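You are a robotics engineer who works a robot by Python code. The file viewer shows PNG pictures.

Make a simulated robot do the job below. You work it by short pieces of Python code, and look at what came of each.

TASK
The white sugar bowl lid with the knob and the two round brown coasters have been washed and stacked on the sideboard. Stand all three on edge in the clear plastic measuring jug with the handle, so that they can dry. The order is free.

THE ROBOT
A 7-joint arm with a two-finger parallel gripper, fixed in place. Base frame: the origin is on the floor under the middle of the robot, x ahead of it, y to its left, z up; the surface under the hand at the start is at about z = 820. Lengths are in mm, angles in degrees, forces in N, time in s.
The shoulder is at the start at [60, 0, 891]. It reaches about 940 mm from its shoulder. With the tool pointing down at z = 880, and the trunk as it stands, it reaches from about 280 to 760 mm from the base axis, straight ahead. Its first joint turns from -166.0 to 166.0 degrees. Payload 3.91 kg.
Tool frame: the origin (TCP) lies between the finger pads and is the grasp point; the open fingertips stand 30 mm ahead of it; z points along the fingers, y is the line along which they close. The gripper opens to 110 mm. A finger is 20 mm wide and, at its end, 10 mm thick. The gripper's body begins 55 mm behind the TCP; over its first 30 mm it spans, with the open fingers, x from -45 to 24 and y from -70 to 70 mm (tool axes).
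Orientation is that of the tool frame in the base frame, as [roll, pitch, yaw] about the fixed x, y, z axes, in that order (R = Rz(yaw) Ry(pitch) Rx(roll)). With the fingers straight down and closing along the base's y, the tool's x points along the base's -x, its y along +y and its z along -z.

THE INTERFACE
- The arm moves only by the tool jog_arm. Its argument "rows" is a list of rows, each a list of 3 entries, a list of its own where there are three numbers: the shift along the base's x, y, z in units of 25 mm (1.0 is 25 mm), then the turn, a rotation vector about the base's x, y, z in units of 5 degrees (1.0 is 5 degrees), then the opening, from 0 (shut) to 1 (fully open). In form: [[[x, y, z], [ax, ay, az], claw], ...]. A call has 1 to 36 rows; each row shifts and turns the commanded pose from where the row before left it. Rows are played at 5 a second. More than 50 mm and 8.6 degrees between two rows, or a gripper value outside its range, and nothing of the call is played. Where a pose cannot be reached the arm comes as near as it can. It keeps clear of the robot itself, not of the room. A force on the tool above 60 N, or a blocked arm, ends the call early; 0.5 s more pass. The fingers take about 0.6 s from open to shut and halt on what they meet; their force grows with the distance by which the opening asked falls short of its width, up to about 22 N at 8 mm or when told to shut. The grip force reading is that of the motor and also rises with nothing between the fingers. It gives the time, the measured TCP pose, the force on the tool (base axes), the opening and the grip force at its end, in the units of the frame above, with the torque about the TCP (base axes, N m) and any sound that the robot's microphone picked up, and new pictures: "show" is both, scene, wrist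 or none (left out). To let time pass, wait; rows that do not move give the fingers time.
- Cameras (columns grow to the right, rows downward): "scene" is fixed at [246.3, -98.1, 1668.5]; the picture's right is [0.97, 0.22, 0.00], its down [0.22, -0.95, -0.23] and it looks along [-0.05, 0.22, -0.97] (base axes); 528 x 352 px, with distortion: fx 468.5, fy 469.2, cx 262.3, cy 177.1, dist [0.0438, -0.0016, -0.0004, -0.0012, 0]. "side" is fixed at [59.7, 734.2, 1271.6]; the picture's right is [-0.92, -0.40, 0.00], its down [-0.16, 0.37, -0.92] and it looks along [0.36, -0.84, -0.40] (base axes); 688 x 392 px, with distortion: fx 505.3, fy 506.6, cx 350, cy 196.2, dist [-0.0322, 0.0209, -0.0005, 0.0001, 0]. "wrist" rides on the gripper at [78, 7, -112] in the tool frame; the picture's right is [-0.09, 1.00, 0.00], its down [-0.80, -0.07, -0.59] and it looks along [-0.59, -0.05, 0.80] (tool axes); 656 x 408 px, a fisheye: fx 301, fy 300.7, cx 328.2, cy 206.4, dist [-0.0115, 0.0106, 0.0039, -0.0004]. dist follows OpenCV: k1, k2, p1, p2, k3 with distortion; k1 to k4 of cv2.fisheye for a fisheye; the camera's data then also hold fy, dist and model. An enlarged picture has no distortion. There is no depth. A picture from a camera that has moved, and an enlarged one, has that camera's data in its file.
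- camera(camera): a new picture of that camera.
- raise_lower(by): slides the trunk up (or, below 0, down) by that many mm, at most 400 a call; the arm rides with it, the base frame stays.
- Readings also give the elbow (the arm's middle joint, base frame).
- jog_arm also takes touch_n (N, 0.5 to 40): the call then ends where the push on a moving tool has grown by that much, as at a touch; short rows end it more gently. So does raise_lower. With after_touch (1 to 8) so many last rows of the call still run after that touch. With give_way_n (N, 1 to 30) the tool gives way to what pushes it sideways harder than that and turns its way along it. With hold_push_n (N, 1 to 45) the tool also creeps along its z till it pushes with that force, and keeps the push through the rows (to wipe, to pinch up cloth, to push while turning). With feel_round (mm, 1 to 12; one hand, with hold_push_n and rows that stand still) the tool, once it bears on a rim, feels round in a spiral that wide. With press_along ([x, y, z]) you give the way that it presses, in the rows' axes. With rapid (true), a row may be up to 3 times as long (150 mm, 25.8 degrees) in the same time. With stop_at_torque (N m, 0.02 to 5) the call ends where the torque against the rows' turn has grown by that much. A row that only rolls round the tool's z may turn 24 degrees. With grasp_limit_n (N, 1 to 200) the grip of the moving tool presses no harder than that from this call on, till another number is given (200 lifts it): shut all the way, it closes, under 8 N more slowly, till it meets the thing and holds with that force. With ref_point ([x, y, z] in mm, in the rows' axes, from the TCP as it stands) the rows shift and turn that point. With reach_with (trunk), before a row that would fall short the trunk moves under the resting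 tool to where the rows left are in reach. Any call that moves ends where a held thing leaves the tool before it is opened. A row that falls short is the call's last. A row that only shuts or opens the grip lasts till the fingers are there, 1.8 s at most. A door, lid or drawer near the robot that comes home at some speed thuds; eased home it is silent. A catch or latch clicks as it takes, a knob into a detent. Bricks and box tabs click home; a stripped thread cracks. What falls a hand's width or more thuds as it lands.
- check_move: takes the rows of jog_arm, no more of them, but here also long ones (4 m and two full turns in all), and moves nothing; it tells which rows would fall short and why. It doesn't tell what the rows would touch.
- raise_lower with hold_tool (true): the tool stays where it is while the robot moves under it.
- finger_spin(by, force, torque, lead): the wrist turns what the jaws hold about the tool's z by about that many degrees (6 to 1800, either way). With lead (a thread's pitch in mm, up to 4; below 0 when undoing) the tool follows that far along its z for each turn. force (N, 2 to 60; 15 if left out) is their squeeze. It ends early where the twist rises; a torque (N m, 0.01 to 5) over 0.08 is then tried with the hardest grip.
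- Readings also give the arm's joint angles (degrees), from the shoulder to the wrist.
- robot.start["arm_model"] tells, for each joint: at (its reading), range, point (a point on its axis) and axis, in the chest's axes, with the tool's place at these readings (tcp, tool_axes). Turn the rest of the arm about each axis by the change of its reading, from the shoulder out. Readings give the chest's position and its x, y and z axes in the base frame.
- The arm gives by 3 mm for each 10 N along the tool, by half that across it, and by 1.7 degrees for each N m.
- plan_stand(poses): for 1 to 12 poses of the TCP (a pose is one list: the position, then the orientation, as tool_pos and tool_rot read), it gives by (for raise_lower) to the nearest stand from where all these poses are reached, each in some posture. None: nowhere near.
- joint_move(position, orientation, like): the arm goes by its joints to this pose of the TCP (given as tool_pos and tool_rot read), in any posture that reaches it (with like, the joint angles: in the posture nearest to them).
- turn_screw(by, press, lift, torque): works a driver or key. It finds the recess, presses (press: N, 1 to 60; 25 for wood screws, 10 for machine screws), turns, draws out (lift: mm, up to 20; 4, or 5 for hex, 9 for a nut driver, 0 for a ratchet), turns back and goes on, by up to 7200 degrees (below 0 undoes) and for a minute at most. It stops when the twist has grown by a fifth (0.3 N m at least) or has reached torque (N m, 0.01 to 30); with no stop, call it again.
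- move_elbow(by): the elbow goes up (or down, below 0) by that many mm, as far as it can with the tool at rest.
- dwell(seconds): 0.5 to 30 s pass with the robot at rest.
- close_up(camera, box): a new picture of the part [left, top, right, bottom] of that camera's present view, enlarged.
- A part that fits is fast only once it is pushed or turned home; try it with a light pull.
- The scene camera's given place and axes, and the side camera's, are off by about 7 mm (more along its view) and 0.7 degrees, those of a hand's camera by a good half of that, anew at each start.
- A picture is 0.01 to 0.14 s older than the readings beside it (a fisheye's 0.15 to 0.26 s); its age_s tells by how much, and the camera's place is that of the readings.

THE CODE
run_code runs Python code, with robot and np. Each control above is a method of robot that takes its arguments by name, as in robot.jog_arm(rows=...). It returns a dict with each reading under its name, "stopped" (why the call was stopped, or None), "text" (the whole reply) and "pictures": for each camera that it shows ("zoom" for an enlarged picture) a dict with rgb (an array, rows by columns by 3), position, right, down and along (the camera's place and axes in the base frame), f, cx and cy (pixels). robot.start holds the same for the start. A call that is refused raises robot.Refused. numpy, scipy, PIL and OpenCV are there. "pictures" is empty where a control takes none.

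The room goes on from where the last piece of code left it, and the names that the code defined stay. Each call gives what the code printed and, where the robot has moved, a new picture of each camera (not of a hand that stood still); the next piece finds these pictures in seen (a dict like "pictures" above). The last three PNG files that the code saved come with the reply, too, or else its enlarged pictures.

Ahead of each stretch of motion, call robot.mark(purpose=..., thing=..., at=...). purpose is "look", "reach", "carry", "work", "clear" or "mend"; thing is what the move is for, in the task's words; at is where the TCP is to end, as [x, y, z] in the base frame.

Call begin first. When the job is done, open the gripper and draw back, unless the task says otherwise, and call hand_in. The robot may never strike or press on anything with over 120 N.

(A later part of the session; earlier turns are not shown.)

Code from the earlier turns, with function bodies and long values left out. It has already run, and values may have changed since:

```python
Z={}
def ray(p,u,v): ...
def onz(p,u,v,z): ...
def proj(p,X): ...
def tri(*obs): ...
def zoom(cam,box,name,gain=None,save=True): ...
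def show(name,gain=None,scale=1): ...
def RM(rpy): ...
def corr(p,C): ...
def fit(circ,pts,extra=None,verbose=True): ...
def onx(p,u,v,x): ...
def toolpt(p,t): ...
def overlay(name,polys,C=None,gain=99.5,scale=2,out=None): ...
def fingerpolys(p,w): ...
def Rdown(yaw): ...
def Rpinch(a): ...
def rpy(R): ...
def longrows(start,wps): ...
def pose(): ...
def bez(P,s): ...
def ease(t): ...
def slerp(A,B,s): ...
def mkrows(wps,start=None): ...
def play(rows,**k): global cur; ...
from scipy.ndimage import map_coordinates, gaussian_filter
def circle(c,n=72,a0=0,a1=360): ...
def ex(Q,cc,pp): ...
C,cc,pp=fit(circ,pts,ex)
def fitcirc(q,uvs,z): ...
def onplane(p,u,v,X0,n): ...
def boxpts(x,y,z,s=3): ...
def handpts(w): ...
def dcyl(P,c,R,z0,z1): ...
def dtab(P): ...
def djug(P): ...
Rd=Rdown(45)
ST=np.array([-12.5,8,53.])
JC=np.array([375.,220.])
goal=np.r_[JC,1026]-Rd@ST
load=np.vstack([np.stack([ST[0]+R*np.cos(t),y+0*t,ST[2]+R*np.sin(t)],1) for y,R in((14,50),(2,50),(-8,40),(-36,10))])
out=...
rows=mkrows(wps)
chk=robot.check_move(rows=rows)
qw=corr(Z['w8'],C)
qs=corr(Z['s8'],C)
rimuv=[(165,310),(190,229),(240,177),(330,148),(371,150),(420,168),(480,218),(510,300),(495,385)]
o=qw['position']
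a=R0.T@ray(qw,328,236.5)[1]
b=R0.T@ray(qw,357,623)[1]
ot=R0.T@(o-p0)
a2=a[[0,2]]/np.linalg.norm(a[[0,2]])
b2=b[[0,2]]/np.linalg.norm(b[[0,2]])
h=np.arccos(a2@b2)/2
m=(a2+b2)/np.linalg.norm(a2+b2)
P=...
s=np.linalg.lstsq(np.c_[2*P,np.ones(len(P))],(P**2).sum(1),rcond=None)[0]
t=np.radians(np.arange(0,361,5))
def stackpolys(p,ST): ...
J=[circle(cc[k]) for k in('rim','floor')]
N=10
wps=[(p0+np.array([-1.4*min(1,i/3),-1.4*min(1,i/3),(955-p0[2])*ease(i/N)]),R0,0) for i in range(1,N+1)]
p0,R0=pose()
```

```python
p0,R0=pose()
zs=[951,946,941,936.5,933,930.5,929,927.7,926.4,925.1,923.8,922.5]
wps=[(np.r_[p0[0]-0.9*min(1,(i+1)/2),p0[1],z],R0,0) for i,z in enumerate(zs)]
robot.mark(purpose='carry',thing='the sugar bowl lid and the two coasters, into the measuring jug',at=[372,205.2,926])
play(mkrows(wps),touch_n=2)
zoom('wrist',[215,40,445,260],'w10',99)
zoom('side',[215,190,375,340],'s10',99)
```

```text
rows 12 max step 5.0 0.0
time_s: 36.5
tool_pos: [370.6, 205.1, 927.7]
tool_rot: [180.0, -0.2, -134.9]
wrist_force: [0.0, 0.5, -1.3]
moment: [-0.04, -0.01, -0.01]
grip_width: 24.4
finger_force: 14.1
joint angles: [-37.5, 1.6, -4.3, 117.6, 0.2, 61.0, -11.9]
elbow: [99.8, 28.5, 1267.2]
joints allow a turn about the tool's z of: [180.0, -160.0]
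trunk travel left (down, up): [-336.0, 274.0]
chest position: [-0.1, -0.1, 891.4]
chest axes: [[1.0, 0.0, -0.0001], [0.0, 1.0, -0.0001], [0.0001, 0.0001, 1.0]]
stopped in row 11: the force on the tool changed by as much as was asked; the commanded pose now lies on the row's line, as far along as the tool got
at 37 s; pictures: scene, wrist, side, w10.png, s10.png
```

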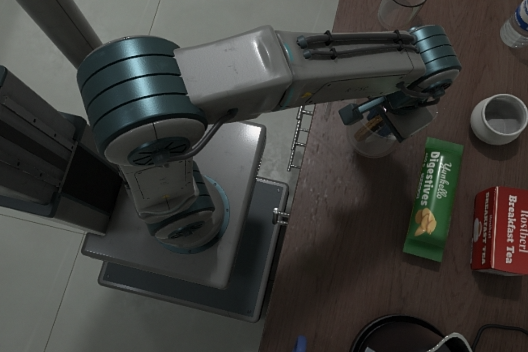

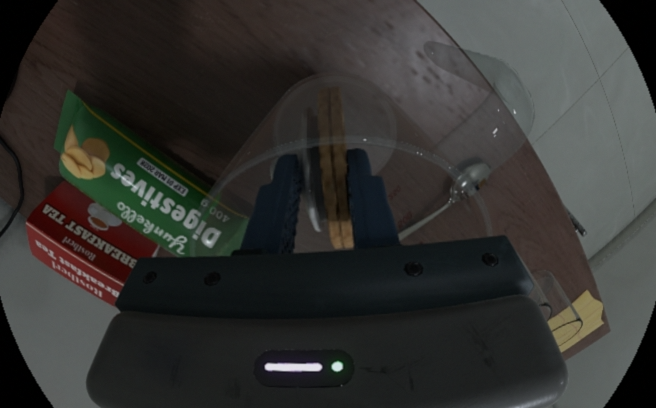

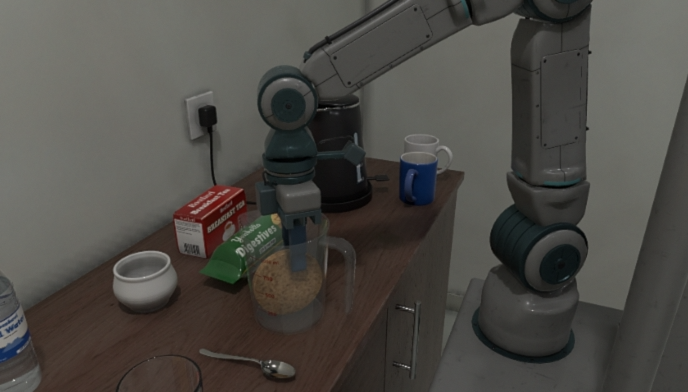

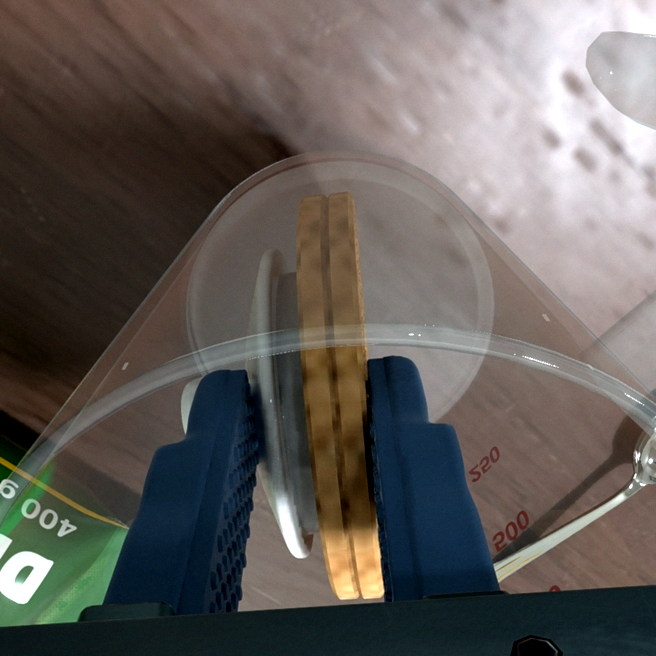

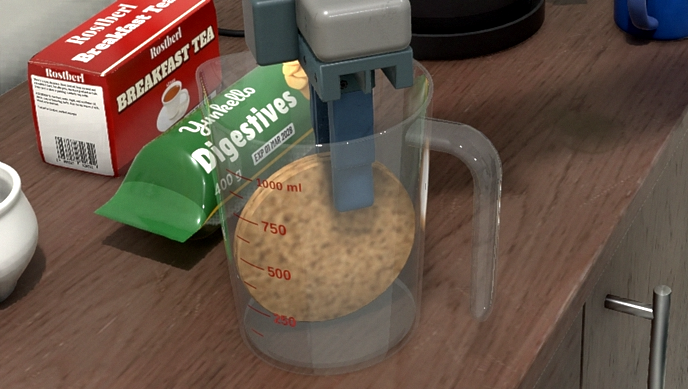

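```python
p0,R0=pose()
robot.mark(purpose='clear',thing='the sugar bowl lid and the two coasters, standing in the measuring jug',at=[370.6,205.1,1080])
play(mkrows([(p0+[0,0,-0.7],R0,0),(p0+[0,0,-0.7],R0,31),(p0+[0,0,-0.7],R0,39),(p0+[0,0,-0.7],R0,39)]))
zoom('wrist',[215,40,445,260],'w11',99)
zoom('side',[215,190,375,340],'s11',99)
zoom('scene',[325,70,445,170],'c11',97)
```

```text
rows 4 max step 0.7 0.0
time_s: 38.0
tool_pos: [369.7, 205.7, 927.0]
tool_rot: [180.0, -0.3, -134.9]
wrist_force: [0.5, 0.1, -0.5]
mean force: [0.14, 0.02, -0.11]
moment: [0.01, 0.02, 0.02]
grip_width: 39.4
finger_force: 0.0
joint angles: [-37.6, 1.7, -4.2, 117.6, 0.2, 60.9, -11.9]
elbow: [101.4, 28.6, 1271.3]
joints allow a turn about the tool's z of: [180.0, -160.0]
trunk travel left (down, up): [-336.0, 274.0]
chest position: [-0.2, -0.1, 891.4]
chest axes: [[1.0, 0.0, 0.0], [0.0, 1.0, -0.0001], [0.0, 0.0001, 1.0]]
at 38 s; pictures: scene, wrist, side, w11.png, s11.png, c11.png
```

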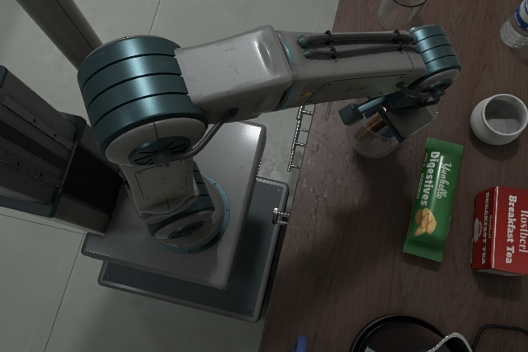

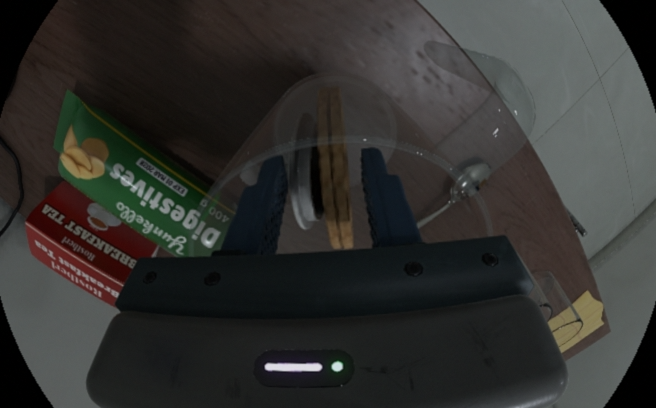

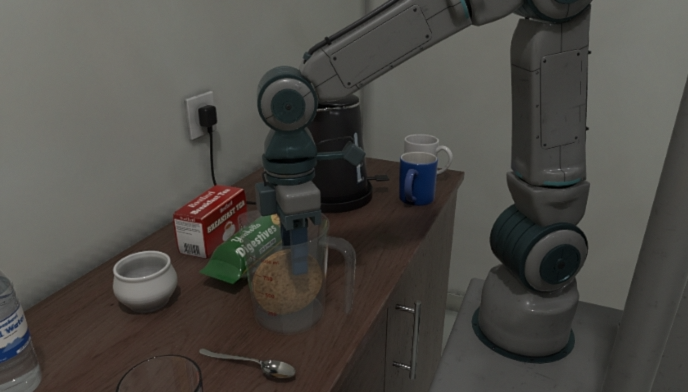

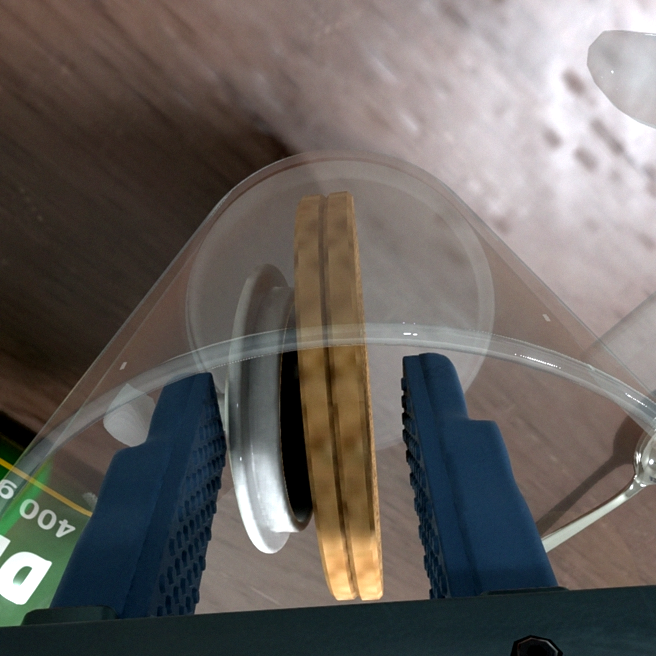

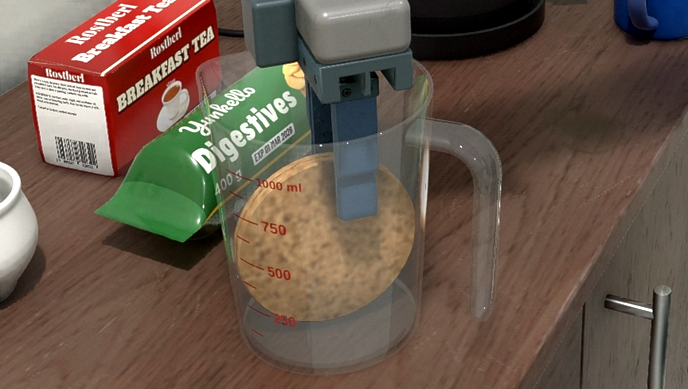

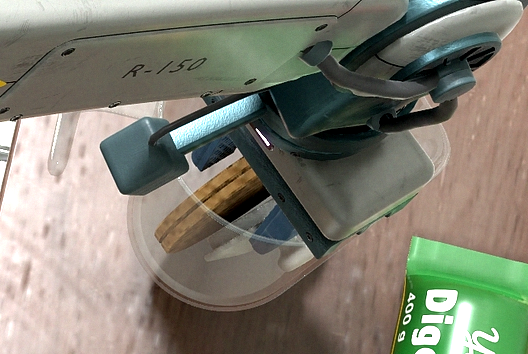

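```python
p0,R0=pose()
zs=[930,937,948,963,982,1004,1027,1049,1068,1083,1094,1100]
ws=[39,39,39,39,39,39,39,60,85,110,110,110]
robot.mark(purpose='clear',thing='the measuring jug with the sugar bowl lid and the two coasters',at=[float(p0[0]),float(p0[1]),1100])
play(mkrows([(np.r_[p0[:2],z],R0,w) for z,w in zip(zs,ws)]),grasp_limit_n=200)
import time
a=zoom('side',[215,190,375,340],'s12a',99,save=False)
time.sleep(3)
zoom('wrist',[250,20,410,190],'w12',99.5)
b=zoom('side',[215,190,375,340],'s12',99)
zoom('scene',[325,60,450,160],'c12',99)
d=np.abs(gaussian_filter(a['rgb'].astype(float).mean(2),2)-gaussian_filter(b['rgb'].astype(float).mean(2),2)); print('change',d.mean(),d.max())
```

```text
rows 12 max step 23.0 0.0
time_s: 40.8
tool_pos: [368.4, 204.4, 1101.8]
tool_rot: [-180.0, -0.1, -135.0]
wrist_force: [0.4, 0.3, -0.8]
moment: [0.01, -0.01, -0.03]
grip_width: 110.2
finger_force: 0.1
joint angles: [-36.7, -2.6, -2.9, 93.3, -0.1, 89.3, -11.4]
elbow: [76.0, 9.4, 1274.2]
joints allow a turn about the tool's z of: [180.0, -160.0]
trunk travel left (down, up): [-336.0, 274.0]
chest position: [-0.2, -0.1, 891.4]
chest axes: [[1.0, 0.0, 0.0], [0.0, 1.0, -0.0001], [0.0, 0.0001, 1.0]]
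change 0.14374975732655 0.858203957265296
at 41 s; pictures: scene, wrist, side, w12.png, s12.png, c12.png
```

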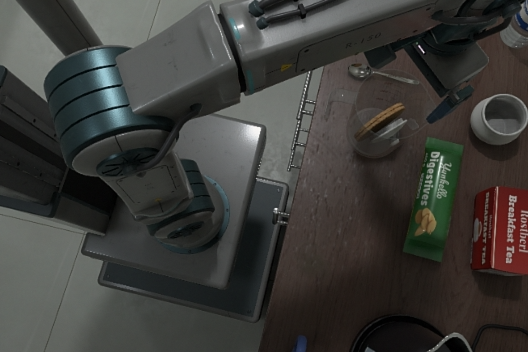

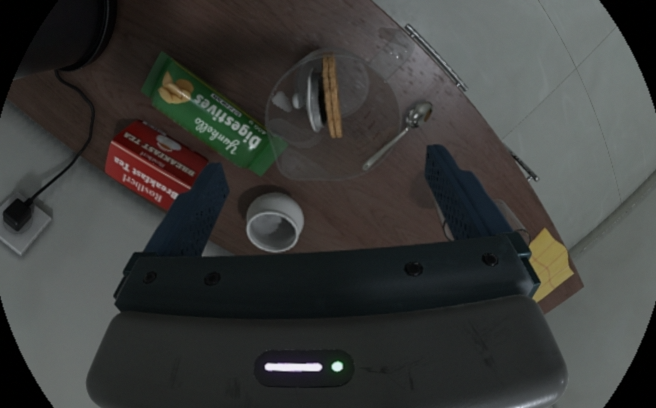

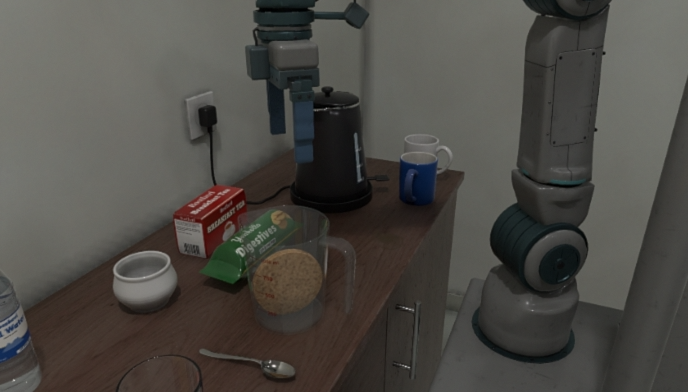

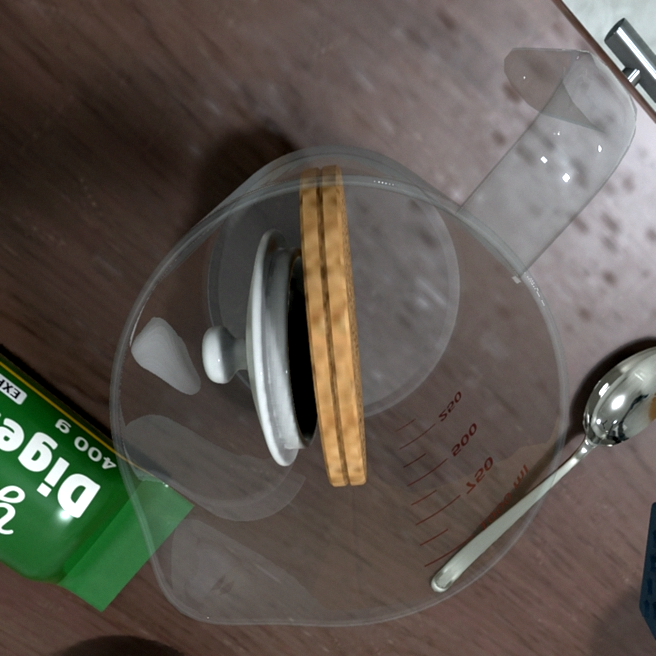

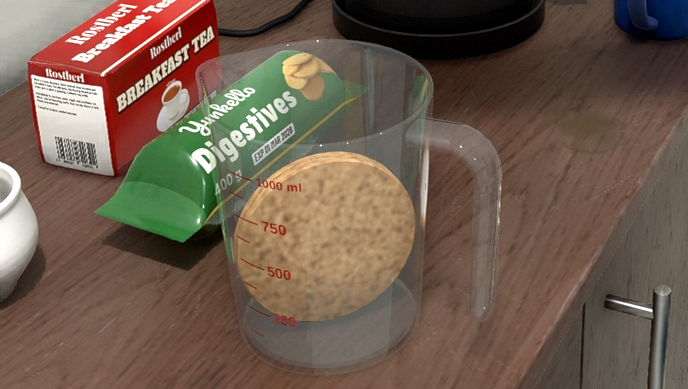

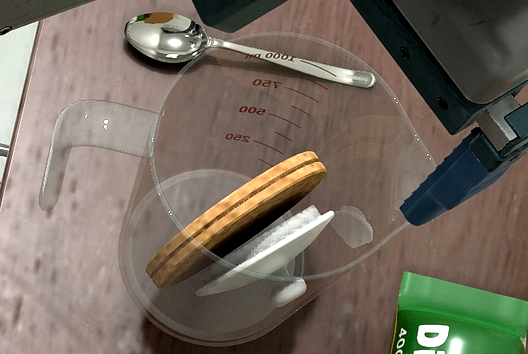

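```python
r=robot.dwell(seconds=3); print(r['text'])
b=zoom('scene',[325,60,450,160],'c13',99); a=Z['c12']
d=np.abs(gaussian_filter(a['rgb'].astype(float).mean(2),2)-gaussian_filter(b['rgb'].astype(float).mean(2),2)); print('change',d.mean(),d.max())
print('knob',tri((corr(Z['w12'],C),219,354),(corr(Z['c12'],C),289,293)))
```

```text
time_s: 43.8
tool_pos: [368.6, 204.1, 1101.8]
tool_rot: [-180.0, -0.1, -135.0]
wrist_force: [-0.7, 0.1, 0.4]
mean force: [0.03, -0.05, -0.04]
moment: [0.01, 0.0, -0.02]
grip_width: 110.2
finger_force: 0.0
joint angles: [-36.7, -2.6, -3.0, 93.3, -0.1, 89.3, -11.4]
elbow: [76.0, 9.4, 1274.2]
trunk travel left (down, up): [-336.0, 274.0]
chest position: [-0.2, -0.1, 891.4]
chest axes: [[1.0, 0.0, 0.0], [0.0, 1.0, -0.0001], [0.0, 0.0001, 1.0]]
change 0.2931612998475799 15.545541711354318
knob (array([411.2, 196.5, 850. ]), [0.3, 0.3])
at 44 s; pictures: scene, wrist, side, c13.png
```

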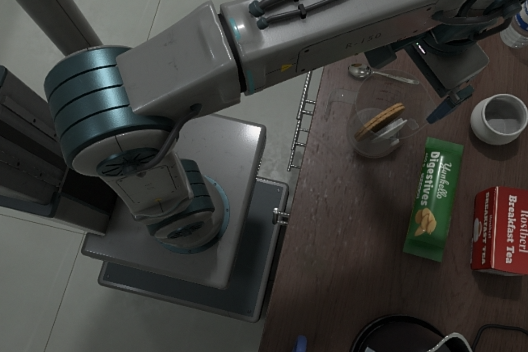

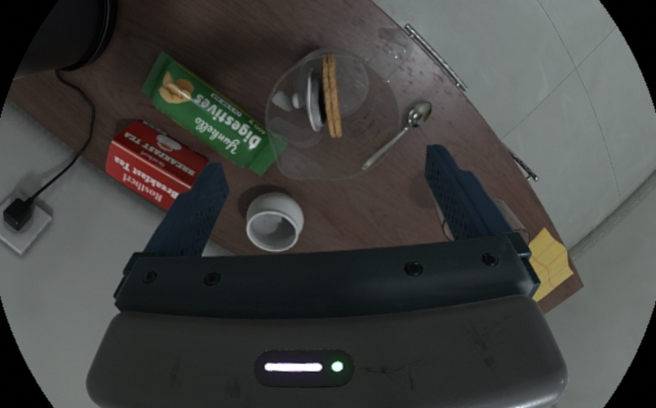

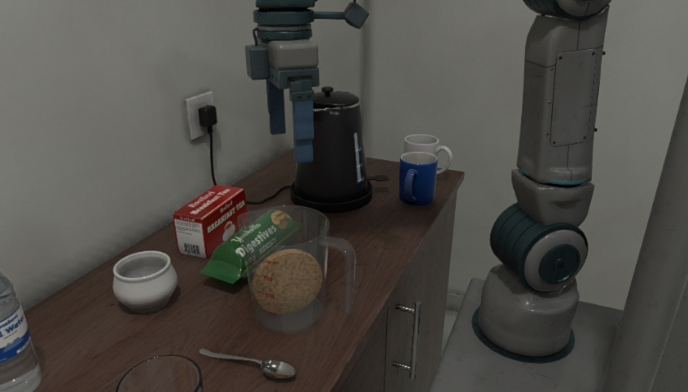

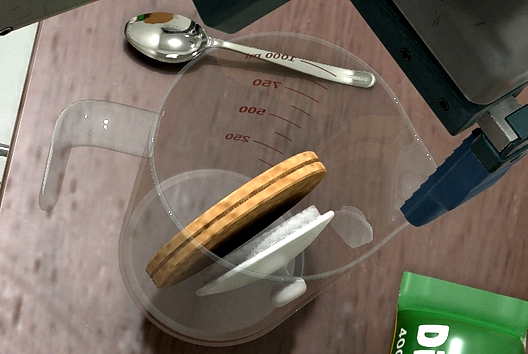

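Request:
hand_in()

```text
Handed in.
```

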